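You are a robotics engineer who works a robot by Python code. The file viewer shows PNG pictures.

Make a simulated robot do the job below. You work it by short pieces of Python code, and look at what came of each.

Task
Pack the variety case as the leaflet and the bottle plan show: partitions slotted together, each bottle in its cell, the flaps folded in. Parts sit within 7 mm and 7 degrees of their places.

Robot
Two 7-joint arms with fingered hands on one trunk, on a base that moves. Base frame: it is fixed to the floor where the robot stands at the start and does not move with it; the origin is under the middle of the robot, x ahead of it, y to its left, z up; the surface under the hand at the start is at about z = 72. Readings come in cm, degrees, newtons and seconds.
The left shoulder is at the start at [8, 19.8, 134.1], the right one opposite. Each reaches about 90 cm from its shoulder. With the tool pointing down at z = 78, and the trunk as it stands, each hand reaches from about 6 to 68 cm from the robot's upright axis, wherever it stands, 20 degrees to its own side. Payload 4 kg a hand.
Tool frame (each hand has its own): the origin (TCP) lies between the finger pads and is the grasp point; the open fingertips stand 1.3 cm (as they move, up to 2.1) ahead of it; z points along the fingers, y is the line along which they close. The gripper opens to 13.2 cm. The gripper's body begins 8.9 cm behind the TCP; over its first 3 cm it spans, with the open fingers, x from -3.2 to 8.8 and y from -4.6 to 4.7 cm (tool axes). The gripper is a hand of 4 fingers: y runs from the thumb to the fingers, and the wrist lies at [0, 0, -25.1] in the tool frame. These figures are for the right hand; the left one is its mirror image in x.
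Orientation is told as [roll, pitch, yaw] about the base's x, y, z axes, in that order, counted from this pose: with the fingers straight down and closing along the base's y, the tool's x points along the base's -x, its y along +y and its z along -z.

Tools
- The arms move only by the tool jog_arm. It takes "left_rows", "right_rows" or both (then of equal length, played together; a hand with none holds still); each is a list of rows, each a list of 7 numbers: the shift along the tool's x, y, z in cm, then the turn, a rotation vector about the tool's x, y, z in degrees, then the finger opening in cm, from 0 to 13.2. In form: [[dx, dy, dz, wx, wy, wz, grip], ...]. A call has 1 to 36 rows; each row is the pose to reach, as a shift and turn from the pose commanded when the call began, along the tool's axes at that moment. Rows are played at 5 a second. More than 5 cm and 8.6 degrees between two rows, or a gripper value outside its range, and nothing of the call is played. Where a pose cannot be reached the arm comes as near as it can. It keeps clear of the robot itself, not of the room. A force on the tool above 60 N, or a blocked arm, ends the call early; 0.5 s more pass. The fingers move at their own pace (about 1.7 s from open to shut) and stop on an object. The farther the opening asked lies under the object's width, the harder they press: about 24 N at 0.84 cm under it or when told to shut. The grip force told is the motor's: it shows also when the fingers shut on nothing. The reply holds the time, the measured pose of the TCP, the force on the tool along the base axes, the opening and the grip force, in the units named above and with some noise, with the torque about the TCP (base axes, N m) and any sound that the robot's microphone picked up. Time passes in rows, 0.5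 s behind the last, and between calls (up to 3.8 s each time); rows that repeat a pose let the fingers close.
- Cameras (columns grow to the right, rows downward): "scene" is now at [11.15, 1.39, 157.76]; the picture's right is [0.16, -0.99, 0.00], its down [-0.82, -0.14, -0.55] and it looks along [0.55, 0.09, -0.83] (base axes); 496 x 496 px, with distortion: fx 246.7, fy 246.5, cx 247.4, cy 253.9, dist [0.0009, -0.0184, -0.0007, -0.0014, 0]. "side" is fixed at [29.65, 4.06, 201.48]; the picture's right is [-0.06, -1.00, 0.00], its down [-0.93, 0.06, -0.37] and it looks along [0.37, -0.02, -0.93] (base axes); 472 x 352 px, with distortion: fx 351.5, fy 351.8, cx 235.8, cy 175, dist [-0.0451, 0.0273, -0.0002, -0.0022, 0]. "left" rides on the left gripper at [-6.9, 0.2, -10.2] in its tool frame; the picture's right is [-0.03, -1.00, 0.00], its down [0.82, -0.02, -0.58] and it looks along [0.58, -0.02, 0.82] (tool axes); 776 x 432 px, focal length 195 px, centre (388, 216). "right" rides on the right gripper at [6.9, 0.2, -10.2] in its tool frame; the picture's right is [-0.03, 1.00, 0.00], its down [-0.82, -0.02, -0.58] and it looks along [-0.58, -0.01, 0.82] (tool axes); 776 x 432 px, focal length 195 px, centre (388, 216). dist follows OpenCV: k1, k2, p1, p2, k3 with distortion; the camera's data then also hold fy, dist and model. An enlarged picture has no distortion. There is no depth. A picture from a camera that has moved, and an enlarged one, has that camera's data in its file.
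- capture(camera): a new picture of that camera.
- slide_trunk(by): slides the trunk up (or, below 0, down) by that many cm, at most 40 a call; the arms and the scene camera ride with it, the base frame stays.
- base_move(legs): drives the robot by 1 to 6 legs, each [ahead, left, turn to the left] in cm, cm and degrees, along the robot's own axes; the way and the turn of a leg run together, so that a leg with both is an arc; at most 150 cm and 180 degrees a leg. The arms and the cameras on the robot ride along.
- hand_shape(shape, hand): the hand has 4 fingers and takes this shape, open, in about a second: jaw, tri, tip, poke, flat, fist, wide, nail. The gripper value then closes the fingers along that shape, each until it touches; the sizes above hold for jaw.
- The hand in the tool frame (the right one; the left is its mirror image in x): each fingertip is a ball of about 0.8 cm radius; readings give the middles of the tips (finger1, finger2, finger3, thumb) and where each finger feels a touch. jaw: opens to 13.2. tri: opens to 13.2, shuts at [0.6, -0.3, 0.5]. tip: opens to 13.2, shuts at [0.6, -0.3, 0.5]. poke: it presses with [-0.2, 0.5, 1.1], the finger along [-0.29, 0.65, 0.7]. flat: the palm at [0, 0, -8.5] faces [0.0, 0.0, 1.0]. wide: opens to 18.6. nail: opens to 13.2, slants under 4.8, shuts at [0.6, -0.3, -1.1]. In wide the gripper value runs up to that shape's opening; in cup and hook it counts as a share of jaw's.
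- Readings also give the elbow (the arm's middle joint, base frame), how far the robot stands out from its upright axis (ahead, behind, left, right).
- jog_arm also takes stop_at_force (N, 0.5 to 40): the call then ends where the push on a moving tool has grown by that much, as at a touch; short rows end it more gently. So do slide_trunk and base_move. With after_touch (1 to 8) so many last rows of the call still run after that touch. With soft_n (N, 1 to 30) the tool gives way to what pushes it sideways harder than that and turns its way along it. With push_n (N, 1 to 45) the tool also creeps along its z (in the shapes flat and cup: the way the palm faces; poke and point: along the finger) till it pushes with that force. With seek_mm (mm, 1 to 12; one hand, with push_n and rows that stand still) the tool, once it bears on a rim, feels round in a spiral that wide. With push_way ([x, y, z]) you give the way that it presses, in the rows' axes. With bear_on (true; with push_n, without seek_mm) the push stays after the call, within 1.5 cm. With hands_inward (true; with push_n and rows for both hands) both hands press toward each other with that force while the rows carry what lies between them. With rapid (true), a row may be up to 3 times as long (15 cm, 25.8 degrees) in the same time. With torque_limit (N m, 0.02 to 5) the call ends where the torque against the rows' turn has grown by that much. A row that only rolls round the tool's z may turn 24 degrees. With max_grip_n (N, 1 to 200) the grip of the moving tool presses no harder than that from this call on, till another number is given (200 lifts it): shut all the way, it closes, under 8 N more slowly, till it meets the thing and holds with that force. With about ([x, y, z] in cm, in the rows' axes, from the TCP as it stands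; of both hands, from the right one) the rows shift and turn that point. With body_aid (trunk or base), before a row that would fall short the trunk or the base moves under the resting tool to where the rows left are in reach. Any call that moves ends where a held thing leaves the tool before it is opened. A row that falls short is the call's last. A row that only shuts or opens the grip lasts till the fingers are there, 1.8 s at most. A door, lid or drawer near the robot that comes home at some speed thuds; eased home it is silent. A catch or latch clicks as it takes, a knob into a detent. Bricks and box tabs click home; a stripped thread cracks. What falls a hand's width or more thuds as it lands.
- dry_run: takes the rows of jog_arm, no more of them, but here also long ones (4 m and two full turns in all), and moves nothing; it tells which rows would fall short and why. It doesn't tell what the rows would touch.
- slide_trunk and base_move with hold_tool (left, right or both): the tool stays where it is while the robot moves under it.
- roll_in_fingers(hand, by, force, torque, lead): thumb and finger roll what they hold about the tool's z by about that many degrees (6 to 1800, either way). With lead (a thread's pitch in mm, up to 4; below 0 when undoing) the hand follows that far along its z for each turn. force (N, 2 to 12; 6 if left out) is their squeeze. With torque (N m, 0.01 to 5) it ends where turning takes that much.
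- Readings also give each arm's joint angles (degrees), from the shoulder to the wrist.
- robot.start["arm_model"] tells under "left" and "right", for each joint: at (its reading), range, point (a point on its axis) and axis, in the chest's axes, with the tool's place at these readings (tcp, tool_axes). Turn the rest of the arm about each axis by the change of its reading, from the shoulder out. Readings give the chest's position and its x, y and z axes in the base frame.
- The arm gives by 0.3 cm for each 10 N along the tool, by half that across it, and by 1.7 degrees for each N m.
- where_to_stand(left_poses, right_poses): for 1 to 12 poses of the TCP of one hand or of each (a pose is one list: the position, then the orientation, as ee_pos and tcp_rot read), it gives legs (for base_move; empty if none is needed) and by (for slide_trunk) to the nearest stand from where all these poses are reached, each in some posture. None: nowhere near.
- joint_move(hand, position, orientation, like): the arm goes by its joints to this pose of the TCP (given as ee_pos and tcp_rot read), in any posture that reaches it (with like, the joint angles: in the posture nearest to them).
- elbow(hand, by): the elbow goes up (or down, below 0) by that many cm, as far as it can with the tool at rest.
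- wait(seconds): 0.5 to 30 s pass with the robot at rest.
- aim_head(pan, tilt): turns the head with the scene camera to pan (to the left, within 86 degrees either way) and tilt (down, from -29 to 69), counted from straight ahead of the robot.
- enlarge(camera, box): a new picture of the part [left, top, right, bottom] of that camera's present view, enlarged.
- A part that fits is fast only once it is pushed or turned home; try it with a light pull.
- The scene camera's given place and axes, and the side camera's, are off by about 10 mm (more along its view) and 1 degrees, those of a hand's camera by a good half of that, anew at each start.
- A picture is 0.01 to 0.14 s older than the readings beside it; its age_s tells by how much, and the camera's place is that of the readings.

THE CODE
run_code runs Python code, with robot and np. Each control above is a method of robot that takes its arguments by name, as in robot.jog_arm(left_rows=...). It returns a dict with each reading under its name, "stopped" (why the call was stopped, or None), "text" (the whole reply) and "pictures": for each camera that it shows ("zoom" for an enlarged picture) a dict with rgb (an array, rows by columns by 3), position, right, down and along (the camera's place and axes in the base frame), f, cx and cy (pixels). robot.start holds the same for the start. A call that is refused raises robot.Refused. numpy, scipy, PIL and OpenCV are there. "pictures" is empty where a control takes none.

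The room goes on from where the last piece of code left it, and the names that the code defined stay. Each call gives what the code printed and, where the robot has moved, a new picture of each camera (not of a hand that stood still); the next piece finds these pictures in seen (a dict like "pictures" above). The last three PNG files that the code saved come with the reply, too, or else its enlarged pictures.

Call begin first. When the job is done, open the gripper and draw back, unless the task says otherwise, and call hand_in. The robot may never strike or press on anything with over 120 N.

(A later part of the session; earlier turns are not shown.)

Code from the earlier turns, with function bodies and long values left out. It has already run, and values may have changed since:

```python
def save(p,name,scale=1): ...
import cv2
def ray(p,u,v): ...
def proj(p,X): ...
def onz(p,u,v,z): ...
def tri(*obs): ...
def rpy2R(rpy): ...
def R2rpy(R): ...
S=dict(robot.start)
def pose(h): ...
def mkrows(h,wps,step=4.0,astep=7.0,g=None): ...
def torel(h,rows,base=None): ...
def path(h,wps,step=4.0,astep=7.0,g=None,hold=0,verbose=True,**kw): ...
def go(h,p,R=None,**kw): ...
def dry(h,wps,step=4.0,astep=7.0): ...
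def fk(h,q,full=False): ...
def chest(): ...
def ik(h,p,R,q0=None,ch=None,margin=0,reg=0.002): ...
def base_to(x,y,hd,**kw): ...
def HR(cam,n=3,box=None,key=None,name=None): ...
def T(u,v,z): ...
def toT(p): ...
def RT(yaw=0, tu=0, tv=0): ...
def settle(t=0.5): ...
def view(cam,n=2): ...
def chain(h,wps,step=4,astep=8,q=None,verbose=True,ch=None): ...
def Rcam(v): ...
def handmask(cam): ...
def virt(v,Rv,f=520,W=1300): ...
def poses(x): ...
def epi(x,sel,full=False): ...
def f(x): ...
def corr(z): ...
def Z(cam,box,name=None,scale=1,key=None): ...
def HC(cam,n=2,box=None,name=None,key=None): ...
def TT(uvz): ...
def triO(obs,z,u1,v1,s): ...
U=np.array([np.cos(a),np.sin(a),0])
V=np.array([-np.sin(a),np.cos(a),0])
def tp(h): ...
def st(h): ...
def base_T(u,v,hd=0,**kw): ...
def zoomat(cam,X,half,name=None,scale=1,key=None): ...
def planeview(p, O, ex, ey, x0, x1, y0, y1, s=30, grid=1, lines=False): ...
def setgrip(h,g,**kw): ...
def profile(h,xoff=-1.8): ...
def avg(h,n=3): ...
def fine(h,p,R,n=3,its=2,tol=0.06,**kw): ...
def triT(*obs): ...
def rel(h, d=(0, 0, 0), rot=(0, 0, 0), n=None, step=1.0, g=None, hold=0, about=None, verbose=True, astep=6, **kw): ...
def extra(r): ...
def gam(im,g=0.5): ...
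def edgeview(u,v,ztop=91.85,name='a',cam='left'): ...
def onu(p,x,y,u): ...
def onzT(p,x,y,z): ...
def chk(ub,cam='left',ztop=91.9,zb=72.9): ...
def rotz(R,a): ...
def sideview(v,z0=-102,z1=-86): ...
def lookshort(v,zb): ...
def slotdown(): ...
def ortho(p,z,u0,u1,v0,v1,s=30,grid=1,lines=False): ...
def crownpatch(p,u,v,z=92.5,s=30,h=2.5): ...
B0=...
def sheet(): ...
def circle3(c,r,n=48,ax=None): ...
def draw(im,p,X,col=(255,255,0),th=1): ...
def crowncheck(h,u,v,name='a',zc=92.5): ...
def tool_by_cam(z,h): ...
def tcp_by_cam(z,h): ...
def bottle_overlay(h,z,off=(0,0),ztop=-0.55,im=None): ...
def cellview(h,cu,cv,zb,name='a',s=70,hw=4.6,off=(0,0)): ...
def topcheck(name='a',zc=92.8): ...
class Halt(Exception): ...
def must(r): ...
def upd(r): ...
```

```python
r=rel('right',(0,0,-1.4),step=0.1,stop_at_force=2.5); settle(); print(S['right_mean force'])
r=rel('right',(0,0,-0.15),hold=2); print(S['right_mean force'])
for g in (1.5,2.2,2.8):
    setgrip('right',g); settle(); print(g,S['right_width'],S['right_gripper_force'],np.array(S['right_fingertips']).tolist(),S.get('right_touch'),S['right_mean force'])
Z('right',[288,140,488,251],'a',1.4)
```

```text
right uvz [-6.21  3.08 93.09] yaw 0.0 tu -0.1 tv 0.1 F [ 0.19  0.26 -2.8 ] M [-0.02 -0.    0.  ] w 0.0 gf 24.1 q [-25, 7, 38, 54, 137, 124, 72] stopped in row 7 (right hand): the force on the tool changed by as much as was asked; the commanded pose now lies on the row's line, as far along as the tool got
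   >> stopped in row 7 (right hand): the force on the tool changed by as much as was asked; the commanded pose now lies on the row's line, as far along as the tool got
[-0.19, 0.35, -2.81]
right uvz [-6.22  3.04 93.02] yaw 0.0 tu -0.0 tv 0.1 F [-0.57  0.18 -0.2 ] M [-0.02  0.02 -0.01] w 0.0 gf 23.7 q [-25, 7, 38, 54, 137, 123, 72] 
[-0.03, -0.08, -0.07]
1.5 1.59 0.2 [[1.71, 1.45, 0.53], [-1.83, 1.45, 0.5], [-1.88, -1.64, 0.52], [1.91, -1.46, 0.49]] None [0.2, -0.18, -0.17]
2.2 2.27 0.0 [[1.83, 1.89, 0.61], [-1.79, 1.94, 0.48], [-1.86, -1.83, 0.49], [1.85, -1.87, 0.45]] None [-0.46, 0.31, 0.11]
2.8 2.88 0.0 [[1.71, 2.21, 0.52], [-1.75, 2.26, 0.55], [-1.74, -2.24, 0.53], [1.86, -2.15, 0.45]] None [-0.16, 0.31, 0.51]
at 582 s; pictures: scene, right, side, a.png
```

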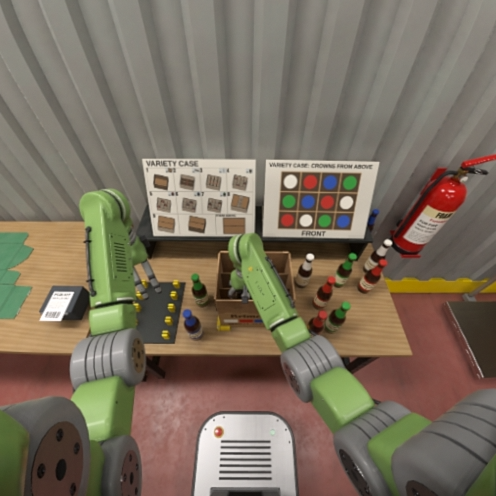

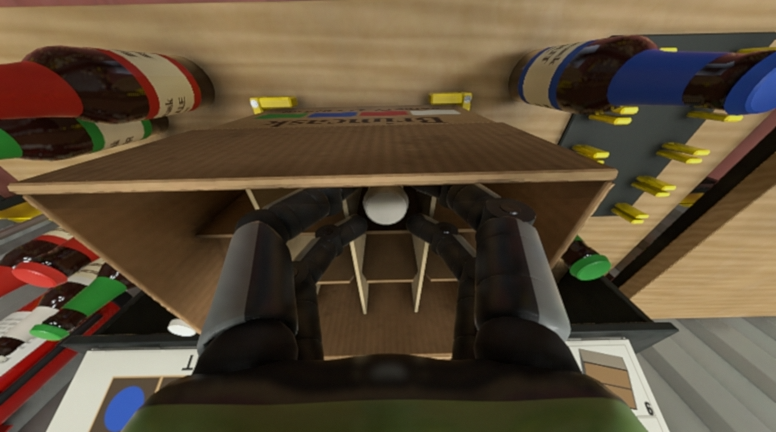

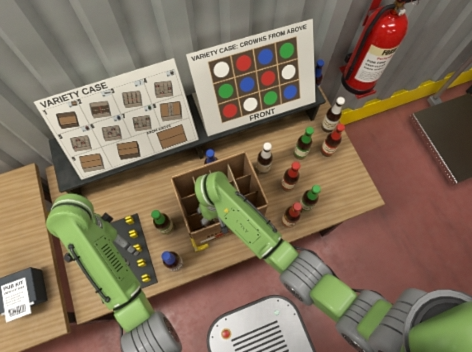

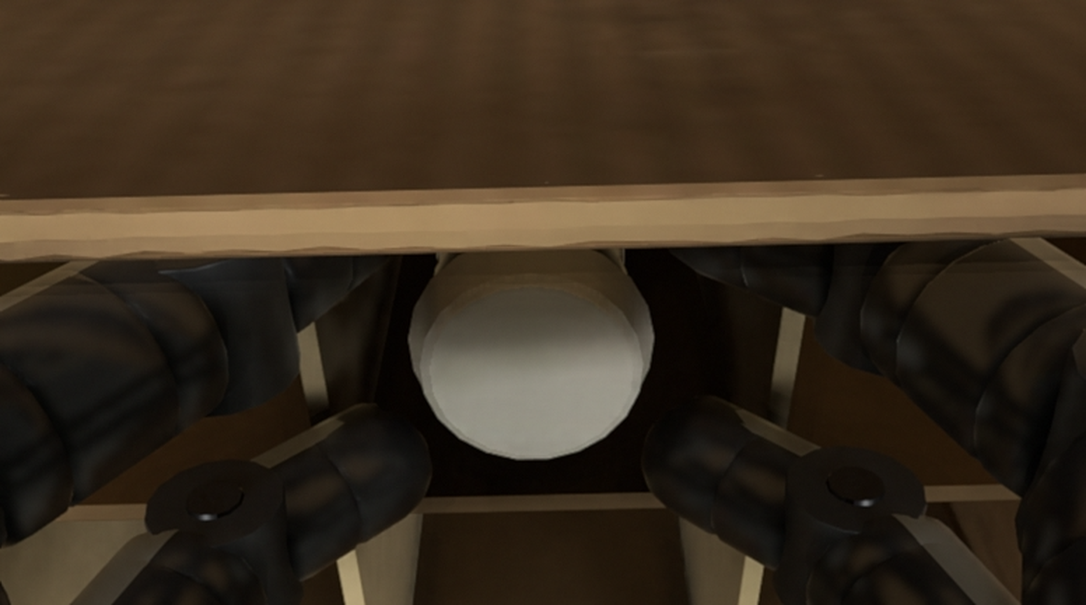

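```python
must(rel('right',(0,0,3),step=0.4,stop_at_force=2.5)); settle(); assert S['right_mean force'][2]>-1.5
must(rel('right',(0,0,6),step=2.5))
must(go('right',T(2,3,108),RT(0),g=13,hold=3)); settle()
z=HC('right',3,box=[200,0,576,284],key='c1'); print(toT(z['position']))
save(gam(ortho('c1',91.8,-11,11,-14,14,36,1),0.7),'a.png')
```

```text
right uvz [-6.19  3.04 95.82] yaw 0.0 tu -0.0 tv 0.1 F [0.28 0.23 0.2 ] M [ 0.01  0.02 -0.04] w 2.88 gf 0.1 q [-25, 6, 43, 55, 133, 130, 68] 
right uvz [ -6.07   3.26 101.77] yaw 0.0 tu -0.0 tv 0.1 F [ 0.29 -0.09  0.  ] M [-0.03 -0.02  0.  ] w 2.88 gf 0.1 q [-25, 4, 53, 53, 125, 142, 60] 
right uvz [  2.01   3.01 108.14] yaw 0.0 tu 0.0 tv 0.0 F [-0.93 -0.97  0.1 ] M [-0.04  0.01 -0.02] w 13.07 gf 0.0 q [-21, 27, 46, 38, 124, 143, 55] 
[ -4.95   3.02 118.7 ]
at 588 s; pictures: scene, right, side, a.png
```

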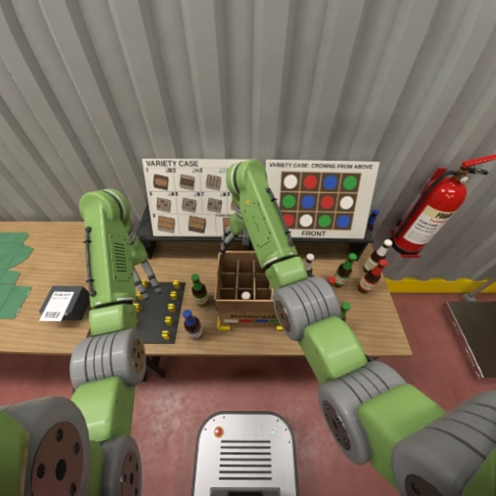

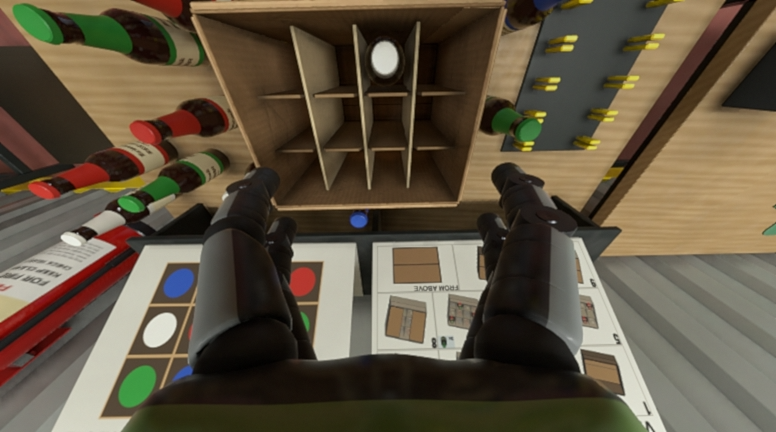

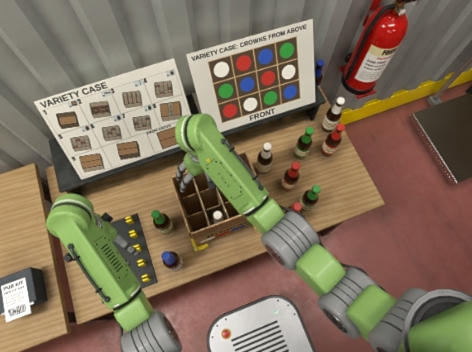

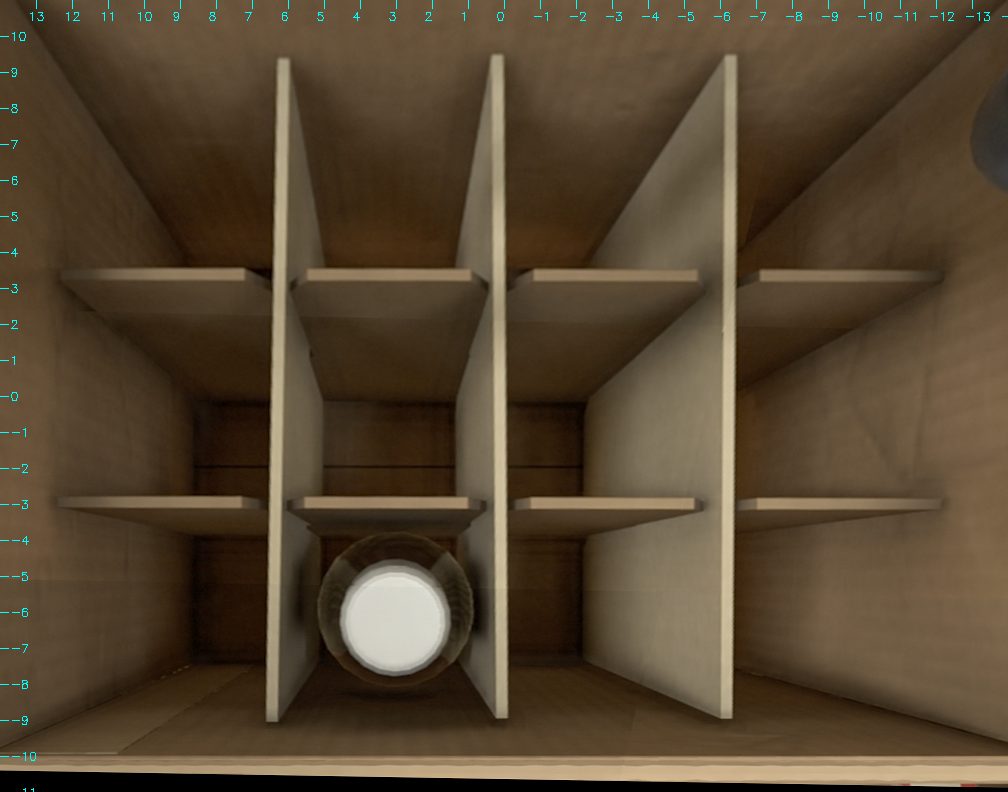

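```python
must(go('right',T(0.1,6.27,97),RT(0.5),g=1.6,hold=6)); must(go('right',T(0.1,6.27,94),RT(0.5),hold=2))
z=Z('right',[338,20,438,76],key='e'); pc,Rc_=tool_by_cam(z,'right'); print(toT(pc))
must(rel('right',(0.1-toT(pc)[0],6.27-toT(pc)[1],-3.4),step=0.7,stop_at_force=4))
setgrip('right',0.0); settle(); 
must(rel('right',(0,0,0.5),step=0.15,stop_at_force=5))
must(rel('right',(0,0,0),(-0.6,0,0),n=2,hold=3)); print(S['right_mean force'])
r=rel('right',(0,0,-0.9),step=0.1,stop_at_force=3); rel('right',(0,0,0),n=5,push_n=3)
setgrip('right',0.8); setgrip('right',1.5); settle(); print(S['right_fingertips'])
must(rel('right',(0,0,4),step=0.7,stop_at_force=3)); must(rel('right',(0,0,8),step=2.5))
must(go('right',T(2,3,108),RT(0),g=13,hold=3)); settle()
z=HC('right',3,box=[200,0,576,284],key='c1'); print(toT(z['position']))
save(gam(ortho('c1',91.8,-11,11,-14,14,36,1),0.7),'a.png')
```

```text
right uvz [-0.03  6.14 97.2 ] yaw 0.5 tu 0.2 tv 0.1 F [-0.82 -0.27  0.3 ] M [ 0.    0.   -0.02] w 2.1 gf 9.6 q [-25, 27, 28, 45, 137, 124, 72] 
right uvz [ 0.12  6.21 93.96] yaw 0.4 tu -0.4 tv -0.2 F [-0.32 -0.01  0.6 ] M [0.03 0.   0.  ] w 1.55 gf 0.1 q [-25, 29, 22, 43, 141, 116, 76] 
[ 0.17  6.19 93.94]
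right uvz [-0.02  6.32 90.57] yaw 0.5 tu -0.3 tv -0.1 F [-0.54 -0.04  0.1 ] M [-0.    0.02  0.03] w 1.55 gf 0.0 q [-25, 32, 16, 40, 146, 108, 80] 
right uvz [-0.2   6.39 90.73] yaw 0.5 tu -0.3 tv -0.1 F [-0.21 -0.35 -0.8 ] M [ 0.04 -0.01  0.  ] w 0.0 gf 24.1 q [-25, 32, 17, 41, 145, 109, 80] 
right uvz [-0.03  6.45 90.82] yaw 0.4 tu -0.5 tv -0.6 F [ 0.83 -0.36 -0.4 ] M [ 0.01 -0.01 -0.01] w 0.0 gf 23.8 q [-26, 32, 17, 41, 144, 109, 80] 
[-0.02, 0.19, -0.13]
right uvz [-0.09  6.38 90.33] yaw 0.4 tu -0.6 tv -0.6 F [ 0.2  -0.69  1.6 ] M [ 0.01 -0.01  0.02] w 0.0 gf 24.0 q [-26, 33, 15, 40, 145, 108, 81] stopped in row 9 (right hand): the force on the tool changed by as much as was asked; the commanded pose now lies on the row's line, as far along as the tool got
   >> stopped in row 9 (right hand): the force on the tool changed by as much as was asked; the commanded pose now lies on the row's line, as far along as the tool got
right uvz [-0.1   6.35 90.32] yaw 0.4 tu -0.5 tv -0.6 F [-0.04  0.54  1.8 ] M [0.03 0.01 0.  ] w 0.0 gf 23.7 q [-26, 33, 15, 40, 145, 108, 81] 
[[1.82, 1.52, 0.43], [-1.8, 1.49, 0.49], [-1.84, -1.53, 0.49], [1.88, -1.56, 0.48]]
right uvz [-0.11  6.43 94.14] yaw 0.3 tu 0.0 tv -0.7 F [-0.38 -0.2   0.7 ] M [ 0.03 -0.03  0.02] w 1.56 gf 0.1 q [-26, 29, 22, 44, 140, 117, 76] 
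right uvz [ -0.09   6.26 102.05] yaw 0.3 tu 0.0 tv -0.7 F [0.21 0.35 0.2 ] M [-0.02  0.01  0.02] w 1.59 gf 0.1 q [-26, 26, 35, 45, 130, 134, 65] 
right uvz [  2.2    2.93 108.1 ] yaw -0.1 tu -0.1 tv -0.1 F [ 0.1  -0.35  0.3 ] M [ 0.02 -0.02 -0.02] w 12.28 gf 0.0 q [-21, 28, 43, 40, 123, 144, 54] 
[ -5.     3.2  118.53]
at 608 s; pictures: scene, side, a.png
```

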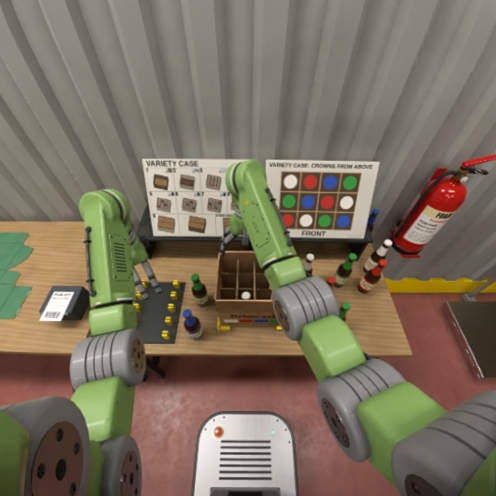

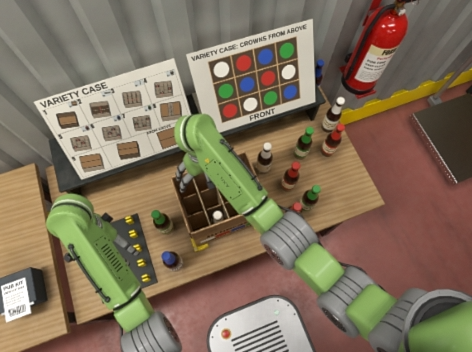

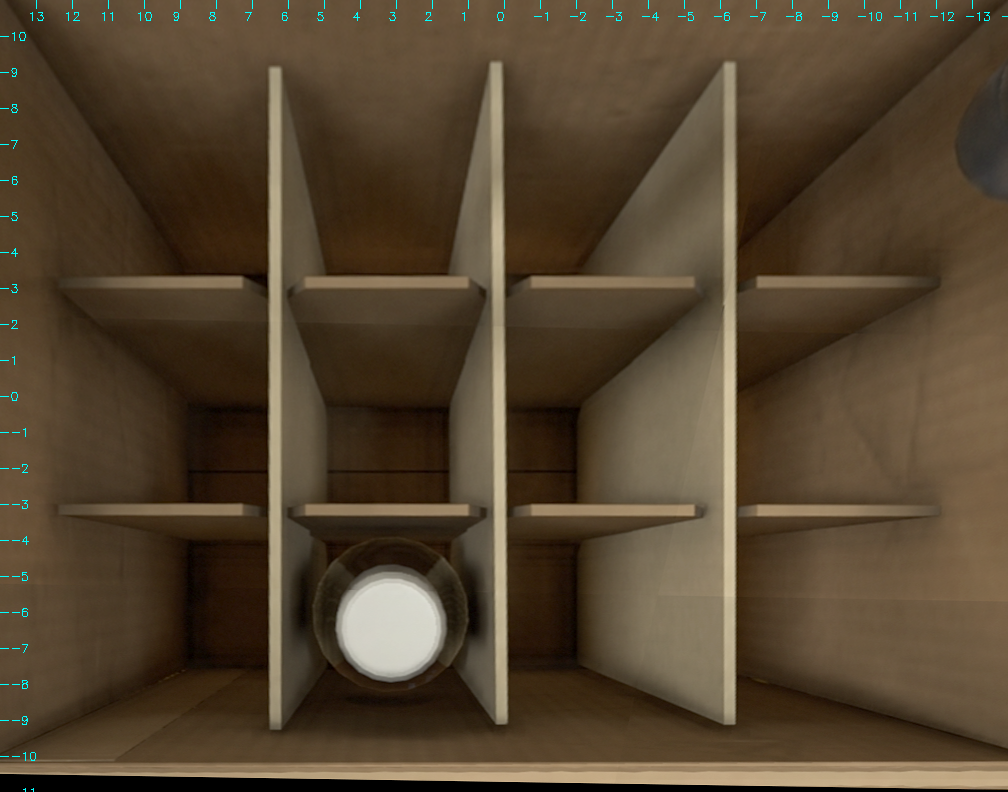

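```python
def approach(h,key,R,g=3.5,zpre=98):
    u,v=B0[key]
    must(go(h,T(u,v,zpre),R,g=g,hold=5)); must(go(h,T(u,v,95.3),R,hold=2))
    return crowncheck(h,u,v)
must(go('right',T(6,-15,104),RT(0),g=3.5))
approach('right','W1',RT(0));
```

```text
right uvz [  5.89 -14.9  104.05] yaw -0.1 tu -0.1 tv -0.1 F [0.39 0.92 0.  ] M [ 0.01 -0.01 -0.01] w 3.21 gf 0.1 q [-2, 27, 38, 41, 129, 135, 42] 
right uvz [ 10.95 -21.28  97.91] yaw 0.5 tu 0.1 tv 0.5 F [ 0.3   0.64 -0.2 ] M [ 0.01 -0.03  0.  ] w 3.4 gf 0.0 q [4, 51, 10, 29, 146, 109, 50] 
right uvz [ 10.84 -21.38  95.23] yaw 0.0 tu 0.1 tv -0.1 F [-0.66 -0.11 -0.4 ] M [0.02 0.02 0.01] w 3.4 gf 0.0 q [4, 54, 4, 26, 148, 102, 54] 
tcp [ 10.84 -21.38  95.23] tcp by cam [ 10.9  -21.53  95.18]
at 613 s; pictures: scene, right, side, a.png
```

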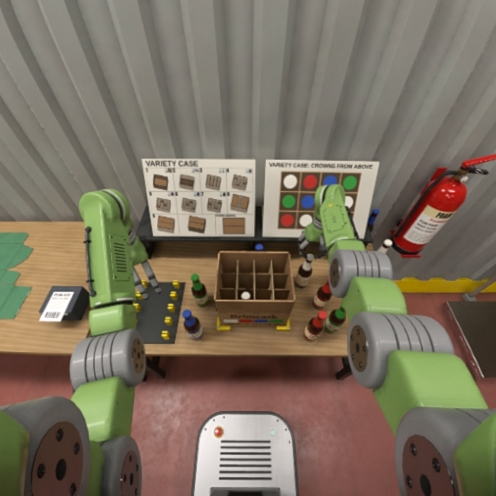

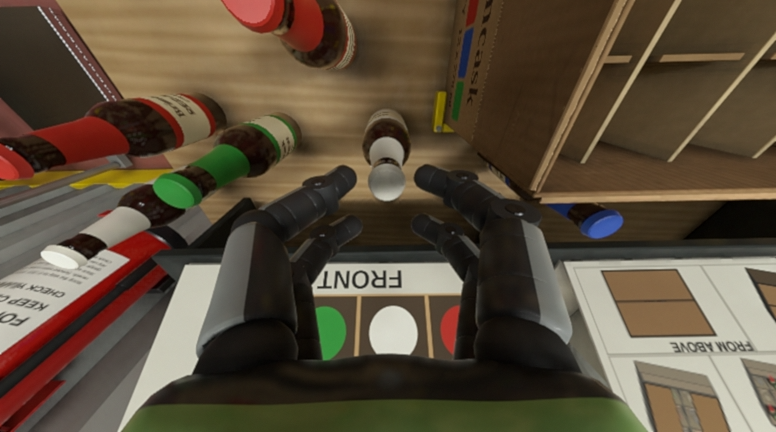

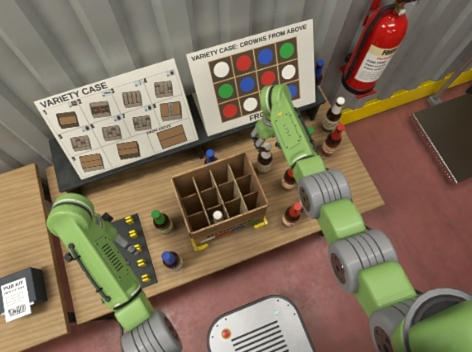

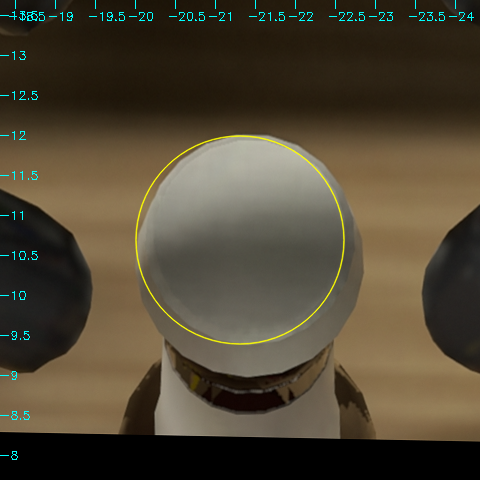

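```python
must(rel('right',(0,0,3),step=2))
r=upd(robot.base_move(legs=[[4.5,0,0]],hold_tool='right')); extra(r); settle(1.0); print(toT(chest()[0]))
B0['W1']=(10.7,-21.42)
def findcrown(h,u,v,zc=92.5,show=None):
    # fit the crown's outline (top disc r 1.3 and skirt r 1.5, 0.6 lower) to picture edges
    z=zoomat(h,T(u,v,zc),65,key='cc'); g=cv2.GaussianBlur(z['rgb'].astype(np.float32),(0,0),1.2)
    gx=cv2.Sobel(g,cv2.CV_32F,1,0); gy=cv2.Sobel(g,cv2.CV_32F,0,1); G=np.sqrt((gx**2+gy**2).sum(2)); G=np.minimum(G,np.percentile(G,97))
    def outline(uu,vv):
        pts=np.vstack([proj(z,circle3(T(uu,vv,zc-0.05),1.3)),proj(z,circle3(T(uu,vv,zc-0.6),1.48))]).astype(np.float32)
        return cv2.convexHull(pts)[:,0]
    best=(-1,0,0)
    for rng_,stp in ((0.6,0.06),(0.06,0.02)):
        c0=(u,v) if best[0]<0 else best[1:]
        for du in np.arange(-rng_,rng_+1e-6,stp):
            for dv in np.arange(-rng_,rng_+1e-6,stp):
                o=outline(c0[0]+du,c0[1]+dv); sc=cv2.remap(G,o[:,0:1].copy(),o[:,1:2].copy(),cv2.INTER_LINEAR).mean()
                if sc>best[0]: best=(sc,c0[0]+du,c0[1]+dv)
    im=z['rgb'].copy(); cv2.polylines(im,[np.round(outline(*best[1:])*16).astype(np.int32)],True,(255,255,0),1,cv2.LINE_AA,4)
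    if show: save(im,show+'.png',0.7)
    t=toT(tcp_by_cam(z,h)); print('crown',np.round(best[1:],2),'tcp by cam',t)
    return np.array(best[1:]),t
must(go('right',T(*B0['W1'],95.3),RT(0),hold=3))
c,t=findcrown('right',*B0['W1'],show='a')
must(rel('right',(c[0]-t[0],c[1]-t[1],90.9-t[2]),step=1,stop_at_force=4,hold=1))
def ht(h): print('   tips',np.round(S[h+'_fingertips'],2).tolist(),'touch',S.get(h+'_touch'),'F',S.get(h+'_mean force'),'w',S[h+'_width'],'gf',S[h+'_gripper_force'])
setgrip('right',0.0); settle(2.0); st('right'); ht('right')
ims=[Z('right',[328,150,448,217+30],key='h')['rgb']]
must(rel('right',(0,0,1.5),step=0.3)); settle(1); ht('right'); ims.append(Z('right',[328,150,448,247],key='h')['rgb'])
settle(10); ht('right'); ims.append(Z('right',[328,150,448,247],key='h')['rgb'])
save(gam(np.hstack([i[:,130:650] for i in ims]),0.7),'b.png')
```

```text
right uvz [ 10.72 -21.37  98.15] yaw 0.0 tu 0.2 tv -0.1 F [-0.01  0.32 -0.6 ] M [-0.01 -0.03  0.02] w 3.4 gf 0.0 q [4, 49, 12, 30, 144, 110, 50] 
[-52.23   2.69 143.24]
right uvz [ 10.9  -21.52  95.18] yaw 0.0 tu 0.1 tv -0.1 F [0.09 0.29 0.5 ] M [-0.01 -0.03  0.01] w 3.4 gf 0.0 q [5, 33, 21, 41, 142, 115, 47] 
crown [ 10.76 -21.32] tcp by cam [ 11.06 -21.56  95.24]
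right uvz [ 10.65 -21.15  90.83] yaw -0.1 tu -0.1 tv -0.1 F [-0.13  0.25  0.  ] M [ 0.02 -0.01 -0.02] w 3.4 gf 0.1 q [4, 35, 14, 38, 147, 105, 53] 
right uvz [ 10.63 -21.14  90.78] yaw -0.1 tu -0.0 tv -0.1 F [-0.39  0.75  0.2 ] M [ 0.01 -0.01 -0.03] w 0.0 gf 24.0 q [4, 35, 14, 38, 147, 105, 53] 
   tips [[1.82, 0.64, 0.44], [-1.86, 0.48, 0.58], [-1.8, -0.48, 0.5], [2.02, -0.3, 0.47]] touch None F [-0.02, -0.6, 0.13] w 0.0 gf 24.0
right uvz [ 10.65 -21.16  92.3 ] yaw -0.1 tu -0.0 tv -0.1 F [ 0.16  0.16 -5.1 ] M [0.03 0.02 0.02] w 0.0 gf 24.4 q [4, 34, 17, 40, 145, 109, 51] 
   tips [[1.82, 0.64, 0.44], [-1.86, 0.48, 0.58], [-1.8, -0.48, 0.5], [2.02, -0.3, 0.47]] touch None F [-0.07, 0.05, -4.39] w 0.0 gf 24.0
   tips [[1.82, 0.64, 0.44], [-1.86, 0.48, 0.58], [-1.8, -0.48, 0.5], [2.02, -0.3, 0.47]] touch None F [-0.06, 0.04, -4.54] w 0.0 gf 23.3
at 637 s; pictures: scene, right, left, side, a.png, b.png
```

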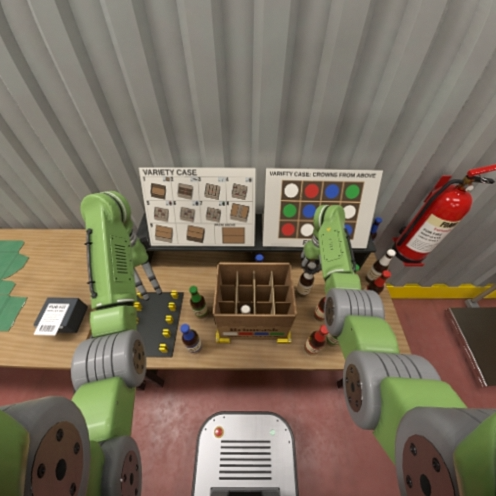

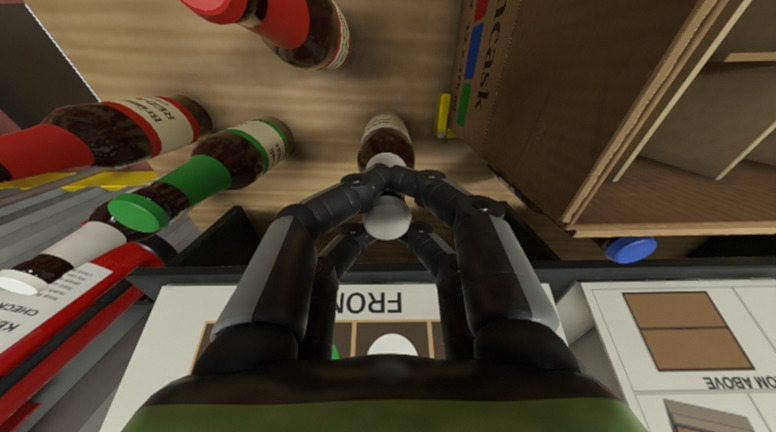

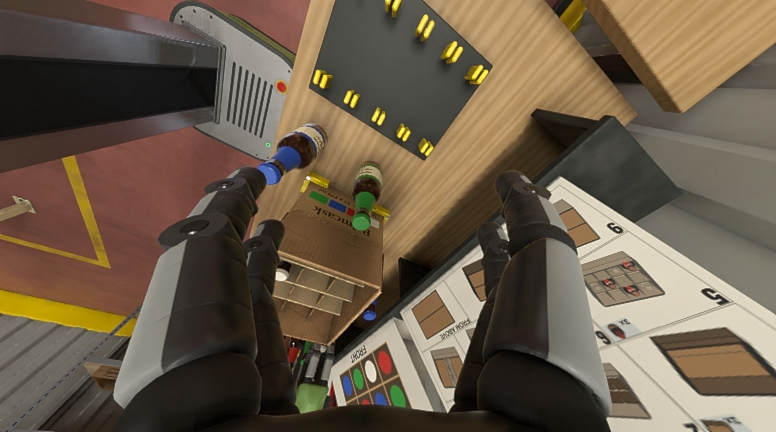

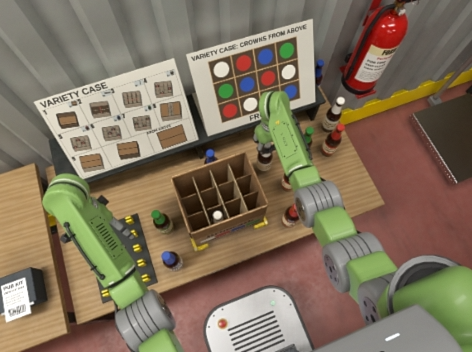

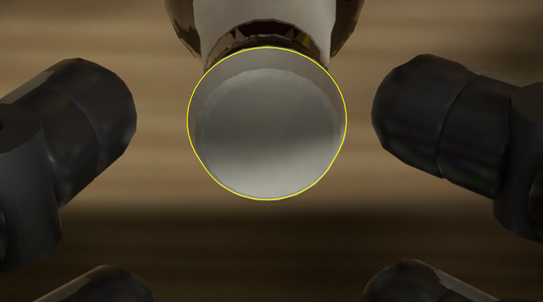

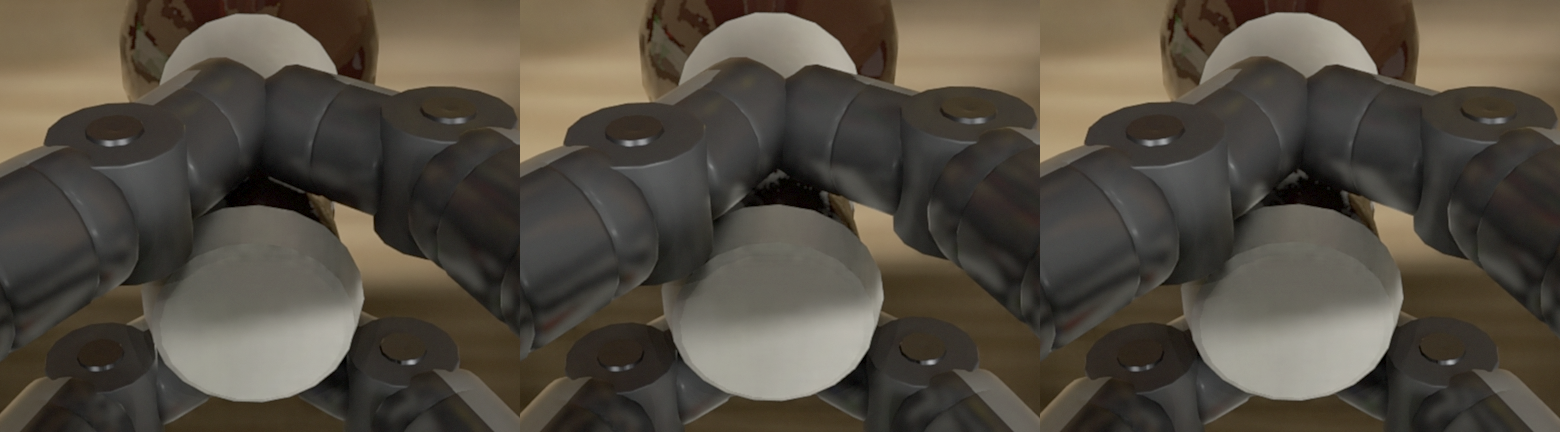

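```python
r=rel('right',(0,0,-1.8),step=0.1,stop_at_force=2.5,verbose=False); rel('right',(0,0,-0.12),hold=2); ht('right')
for g in (1.0,1.6,2.2,2.8,3.5):
    setgrip('right',g); settle(); print(g); ht('right')
must(rel('right',(0,0,4.3),step=0.5,stop_at_force=2.5)); settle()
c,t=findcrown('right',*B0['W1'])
must(rel('right',(c[0]-t[0],c[1]-t[1],91.9-t[2]),step=1,stop_at_force=4,hold=1))
setgrip('right',0.0); settle(2.0); st('right'); ht('right')
ims=[Z('right',[328,150,448,247],key='h')['rgb']]
must(rel('right',(0,0,1.5),step=0.3)); settle(1); ht('right'); ims.append(Z('right',[328,150,448,247],key='h')['rgb'])
rows=[[0,0,0,0,0,0,0],[0,0.8,-0.8,0,0,0,0],[0,0,0,0,0,0,0],[0.8,0,-0.8,0,0,0,0],[0,0,0,0,0,0,0]]*2
upd(robot.jog_arm(right_rows=rows)); settle(3); ht('right'); ims.append(Z('right',[328,150,448,247],key='h')['rgb'])
save(gam(np.hstack([i[:,130:650] for i in ims]),0.7),'b.png')
```

```text
>> stopped in row 18 (right hand): the force on the tool changed by as much as was asked; the commanded pose now lies on the row's line, as far along as the tool got
right uvz [ 10.7  -21.09  90.85] yaw -0.1 tu -0.1 tv -0.1 F [-0.65 -0.74 -5.  ] M [ 0.03 -0.02 -0.02] w 0.0 gf 23.8 q [4, 35, 14, 38, 146, 106, 52] 
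   tips [[1.82, 0.64, 0.44], [-1.87, 0.44, 0.58], [-1.8, -0.48, 0.5], [1.94, -0.33, 0.38]] touch None F [0.28, 0.0, -4.56] w 0.0 gf 23.8
1.0
   tips [[1.78, 1.28, 0.49], [-1.8, 1.33, 0.47], [-1.82, -1.27, 0.63], [1.89, -1.46, 0.5]] touch None F [-0.8, -0.07, -0.21] w 1.05 gf 0.0
1.6
   tips [[1.78, 1.64, 0.51], [-1.81, 1.61, 0.49], [-1.76, -1.54, 0.62], [1.98, -1.65, 0.54]] touch None F [-0.15, 0.15, -0.73] w 1.52 gf 0.0
2.2
   tips [[1.9, 1.99, 0.48], [-1.82, 1.9, 0.5], [-1.73, -1.76, 0.55], [1.93, -1.93, 0.47]] touch None F [-0.21, 0.14, -0.22] w 2.1 gf 0.1
2.8
   tips [[1.86, 2.22, 0.43], [-1.78, 2.15, 0.47], [-1.85, -2.17, 0.68], [1.85, -2.27, 0.58]] touch None F [0.04, -0.13, 0.05] w 2.7 gf 0.0
3.5
   tips [[1.8, 2.53, 0.56], [-1.86, 2.47, 0.43], [-1.85, -2.49, 0.57], [1.91, -2.55, 0.44]] touch None F [-0.31, -0.1, -0.17] w 3.39 gf 0.1
right uvz [ 10.55 -21.08  95.3 ] yaw -0.1 tu -0.0 tv -0.1 F [-0.7   0.11 -0.4 ] M [0.03 0.02 0.02] w 3.39 gf 0.1 q [4, 31, 21, 42, 141, 116, 47] 
crown [ 10.66 -21.26] tcp by cam [ 10.65 -21.17  95.16]
right uvz [ 10.66 -21.2   91.98] yaw -0.1 tu -0.1 tv -0.1 F [0.4  0.61 0.5 ] M [-0.01 -0.02  0.  ] w 3.39 gf 0.0 q [4, 34, 16, 39, 145, 108, 51] 
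right uvz [ 10.64 -21.24  91.83] yaw -0.1 tu -0.0 tv -0.2 F [ 0.04 -0.22 -0.1 ] M [-0.   -0.01  0.  ] w 0.0 gf 24.3 q [4, 34, 16, 40, 145, 108, 51] 
   tips [[1.85, 0.64, 0.46], [-1.82, 0.48, 0.4], [-1.87, -0.39, 0.47], [1.82, -0.26, 0.38]] touch None F [0.67, -0.03, 0.09] w 0.0 gf 24.3
right uvz [ 10.47 -21.4   93.41] yaw -0.1 tu -0.0 tv -0.1 F [-0.66 -0.42 -4.4 ] M [0.02 0.02 0.01] w 0.0 gf 24.0 q [4, 32, 19, 41, 143, 112, 49] 
   tips [[1.85, 0.64, 0.46], [-1.82, 0.48, 0.4], [-1.87, -0.39, 0.47], [1.82, -0.26, 0.38]] touch None F [-0.04, -0.03, -4.49] w 0.0 gf 23.8
   tips [[1.85, 0.64, 0.46], [-1.82, 0.48, 0.4], [-1.87, -0.39, 0.47], [1.82, -0.26, 0.38]] touch None F [-0.07, -0.01, -4.59] w 0.0 gf 24.3
at 666 s; pictures: scene, right, side, b.png
```

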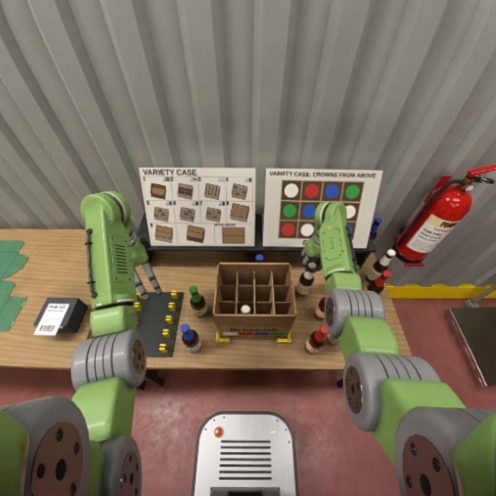

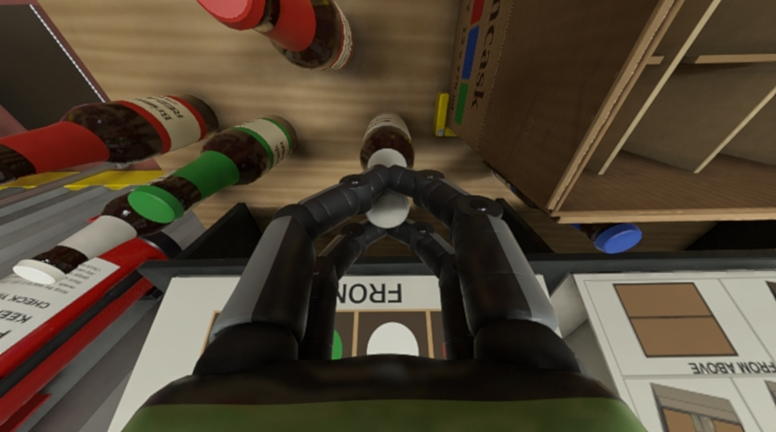

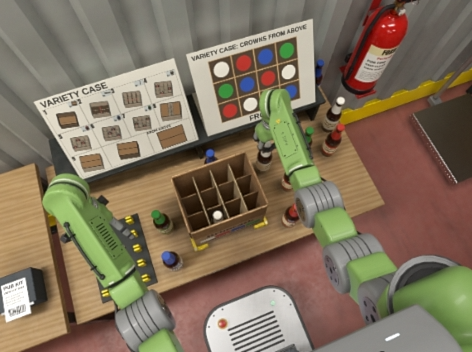

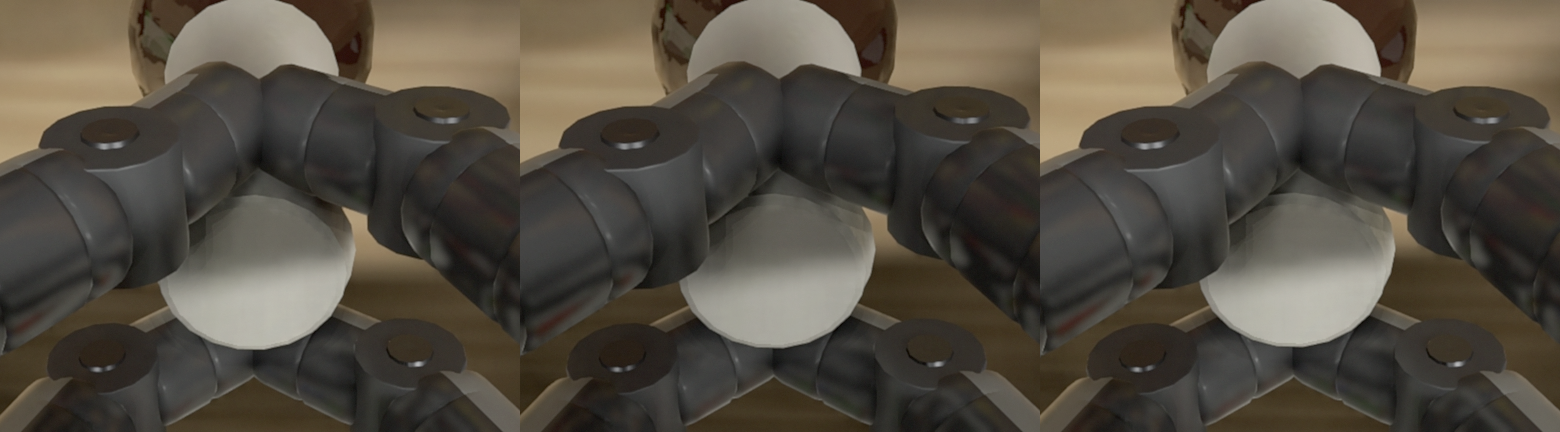

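```python
def setdown(h,maxd=2.0):
    r=rel(h,(0,0,-maxd),step=0.1,stop_at_force=2.5,verbose=False); settle()
    for i in range(4):
        if S[h+'_mean force'][2]>-1.5: break
        rel(h,(0,0,-0.12),hold=3,verbose=False)
    st(h); ht(h)
def clear_ok(h,ymin=1.6):
    y=np.abs(np.array(S[h+'_fingertips'])[:,1]); return y.min()>ymin
setdown('right'); setgrip('right',1.2); setgrip('right',3.5); settle(); assert clear_ok('right')
must(rel('right',(0,0,3.5),step=0.5,stop_at_force=2.5)); settle()
c,t=findcrown('right',*B0['W1']); B0['W1']=tuple(c)
must(rel('right',(0,0,4),step=2))
Rk=RT(90,22,0)
def tcp_for(u,v,zt,R): return T(u,v,zt)-0.5*R[:,2]
print(dry('right',[(tcp_for(*c,98,Rk),Rk),(tcp_for(*c,91.3,Rk),Rk),(tcp_for(*c,116,Rk),Rk),(tcp_for(6.3,9.4,116,Rk),Rk),(tcp_for(6.3,9.4,92,Rk),Rk)]))
must(go('right',tcp_for(*c,98,Rk),Rk,g=3.5)); must(go('right',tcp_for(*c,95,Rk),Rk,hold=3))
c,t=findcrown('right',*B0['W1'],show='a')
```

```text
>> stopped in row 18 (right hand): the force on the tool changed by as much as was asked; the commanded pose now lies on the row's line, as far along as the tool got
right uvz [ 10.65 -21.44  92.02] yaw -0.1 tu -0.0 tv -0.2 F [ 0.74 -0.65 -1.3 ] M [0.01 0.02 0.  ] w 0.0 gf 24.0 q [4, 34, 16, 40, 145, 108, 51] 
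   tips [[1.85, 0.64, 0.46], [-1.82, 0.48, 0.4], [-1.87, -0.39, 0.47], [1.82, -0.26, 0.38]] touch None F [-0.09, 0.63, -1.0] w 0.0 gf 24.0
right uvz [ 10.64 -21.31  95.43] yaw -0.1 tu -0.0 tv -0.2 F [ 0.43 -0.97  0.5 ] M [-0.01  0.   -0.01] w 3.55 gf 0.0 q [4, 32, 21, 42, 141, 116, 47] 
crown [ 10.5  -21.14] tcp by cam [ 10.48 -21.31  95.38]
right uvz [ 10.73 -21.26  99.41] yaw -0.1 tu -0.0 tv -0.2 F [-1.11  0.14 -0.7 ] M [-0.01  0.   -0.02] w 3.55 gf 0.0 q [4, 30, 27, 44, 136, 125, 42] 
every row is in reach
right fingertips at the last pose, as now bent (base frame): [[67.0, 15.2, 91.0], [66.0, 18.6, 91.0], [70.4, 20.0, 92.9], [71.5, 16.5, 92.9]]
right uvz [ 10.11 -21.27  98.38] yaw 90.2 tu 22.0 tv 0.2 F [-0.28 -0.23 -0.3 ] M [-0.01  0.   -0.03] w 3.55 gf 0.1 q [6, 3, 40, 64, 151, 102, -37] 
right uvz [ 10.42 -21.09  95.47] yaw 89.8 tu 21.8 tv 0.0 F [0.6  0.23 0.3 ] M [-0.04  0.01 -0.02] w 3.54 gf 0.1 q [5, 5, 36, 62, 153, 96, -34] 
crown [ 10.58 -21.3 ] tcp by cam [ 10.52 -21.21  95.48]
at 684 s; pictures: scene, right, side, a.png
```

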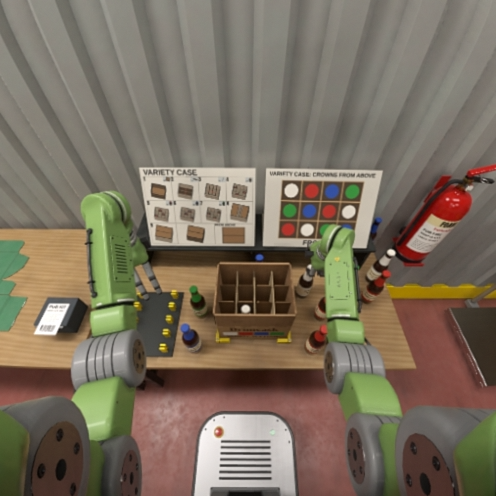

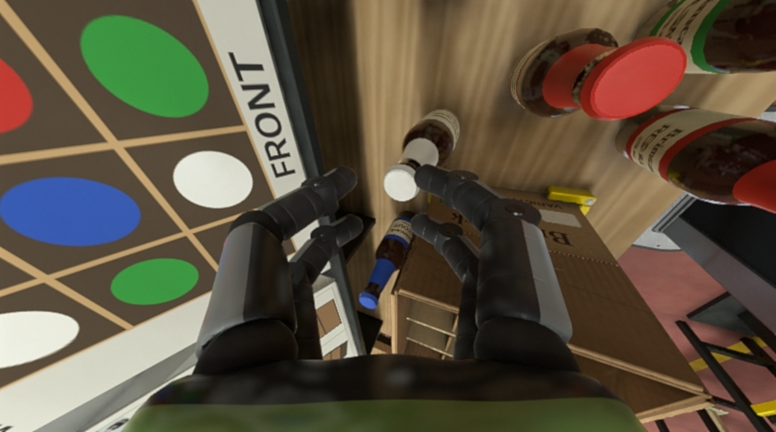

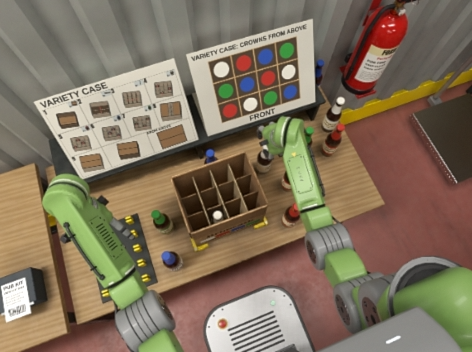

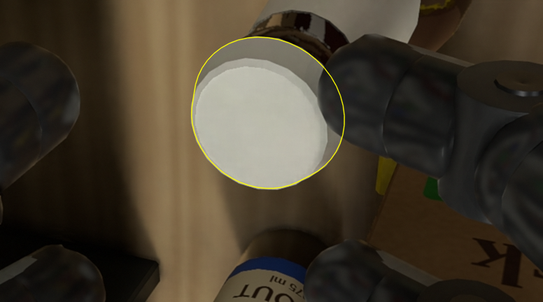

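```python
def togrip(h,c,t,zt):
    p,R=pose(h); d=toT(T(c[0],c[1],zt)-0.5*R[:,2])-t
    must(rel(h,(d[0],d[1],0),hold=1,verbose=False)); must(rel(h,(0,0,d[2]),step=0.8,stop_at_force=3,hold=1))
togrip('right',c,t,91.2)
setgrip('right',0.0); settle(2.0); st('right'); ht('right')
ims=[Z('right',[328,130,468,247],key='h')['rgb']]
must(rel('right',(0,0,1.5),step=0.3)); settle(2); ht('right'); z=Z('right',[328,130,468,247],key='h'); ims.append(z['rgb'])
save(gam(np.hstack([i[:,100:700] for i in ims]),0.7),'b.png')
def tipc(h,z=None):
    p,R=tool_by_cam(z,h) if z is not None else pose(h); return p+0.5*R[:,2]
def bottle_overlay(h,z,off=(0,0),dtop=1.25,im=None,topoff=(0,0)):
    im=z['rgb'].copy() if im is None else im
    c=tipc(h,z); top=c+np.array([0,0,dtop])+topoff[0]*U+topoff[1]*V; bot=c+np.array([0,0,dtop-20.0])+off[0]*U+off[1]*V; ax=top-bot; ax/=np.linalg.norm(ax)
    for hh,r in ((0.3,2.86),(1.9,2.87),(8.4,2.87),(20,1.3)): draw(im,z,circle3(bot+ax*hh,r,ax=ax))
    return im
z=Z('right',[308,90,528,235],key='h',scale=1.4); save(gam(bottle_overlay('right',z),0.7),'a.png')
```

```text
right uvz [ 10.37 -21.03  91.61] yaw 89.6 tu 21.9 tv -0.0 F [ 0.32  0.01 -0.6 ] M [0.03 0.01 0.02] w 3.54 gf 0.2 q [5, 6, 31, 59, 156, 88, -31] 
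right uvz [ 10.35 -21.05  91.57] yaw 89.7 tu 21.7 tv -0.0 F [-1.5  -0.79  0.7 ] M [-0.01  0.13 -0.02] w 0.01 gf 16.8 q [5, 6, 31, 59, 156, 89, -31] 
   tips [[1.79, 0.71, 0.48], [-1.79, 0.52, 0.47], [-1.83, -0.48, 0.57], [2.03, -0.22, 0.5]] touch [None, None, [-1.59, -0.25, 0.37], None] F [-0.74, -0.76, 0.03] w 0.01 gf 16.8
right uvz [ 10.42 -21.26  92.95] yaw 89.7 tu 21.8 tv -0.0 F [ 0.44  0.07 -4.2 ] M [ 0.01  0.07 -0.01] w 0.01 gf 23.4 q [5, 5, 33, 61, 155, 92, -32] 
   tips [[1.79, 0.71, 0.48], [-1.79, 0.52, 0.47], [-1.83, -0.48, 0.57], [2.03, -0.22, 0.5]] touch None F [0.15, 0.0, -4.54] w 0.01 gf 24.2
at 694 s; pictures: scene, right, side, b.png, a.png
```

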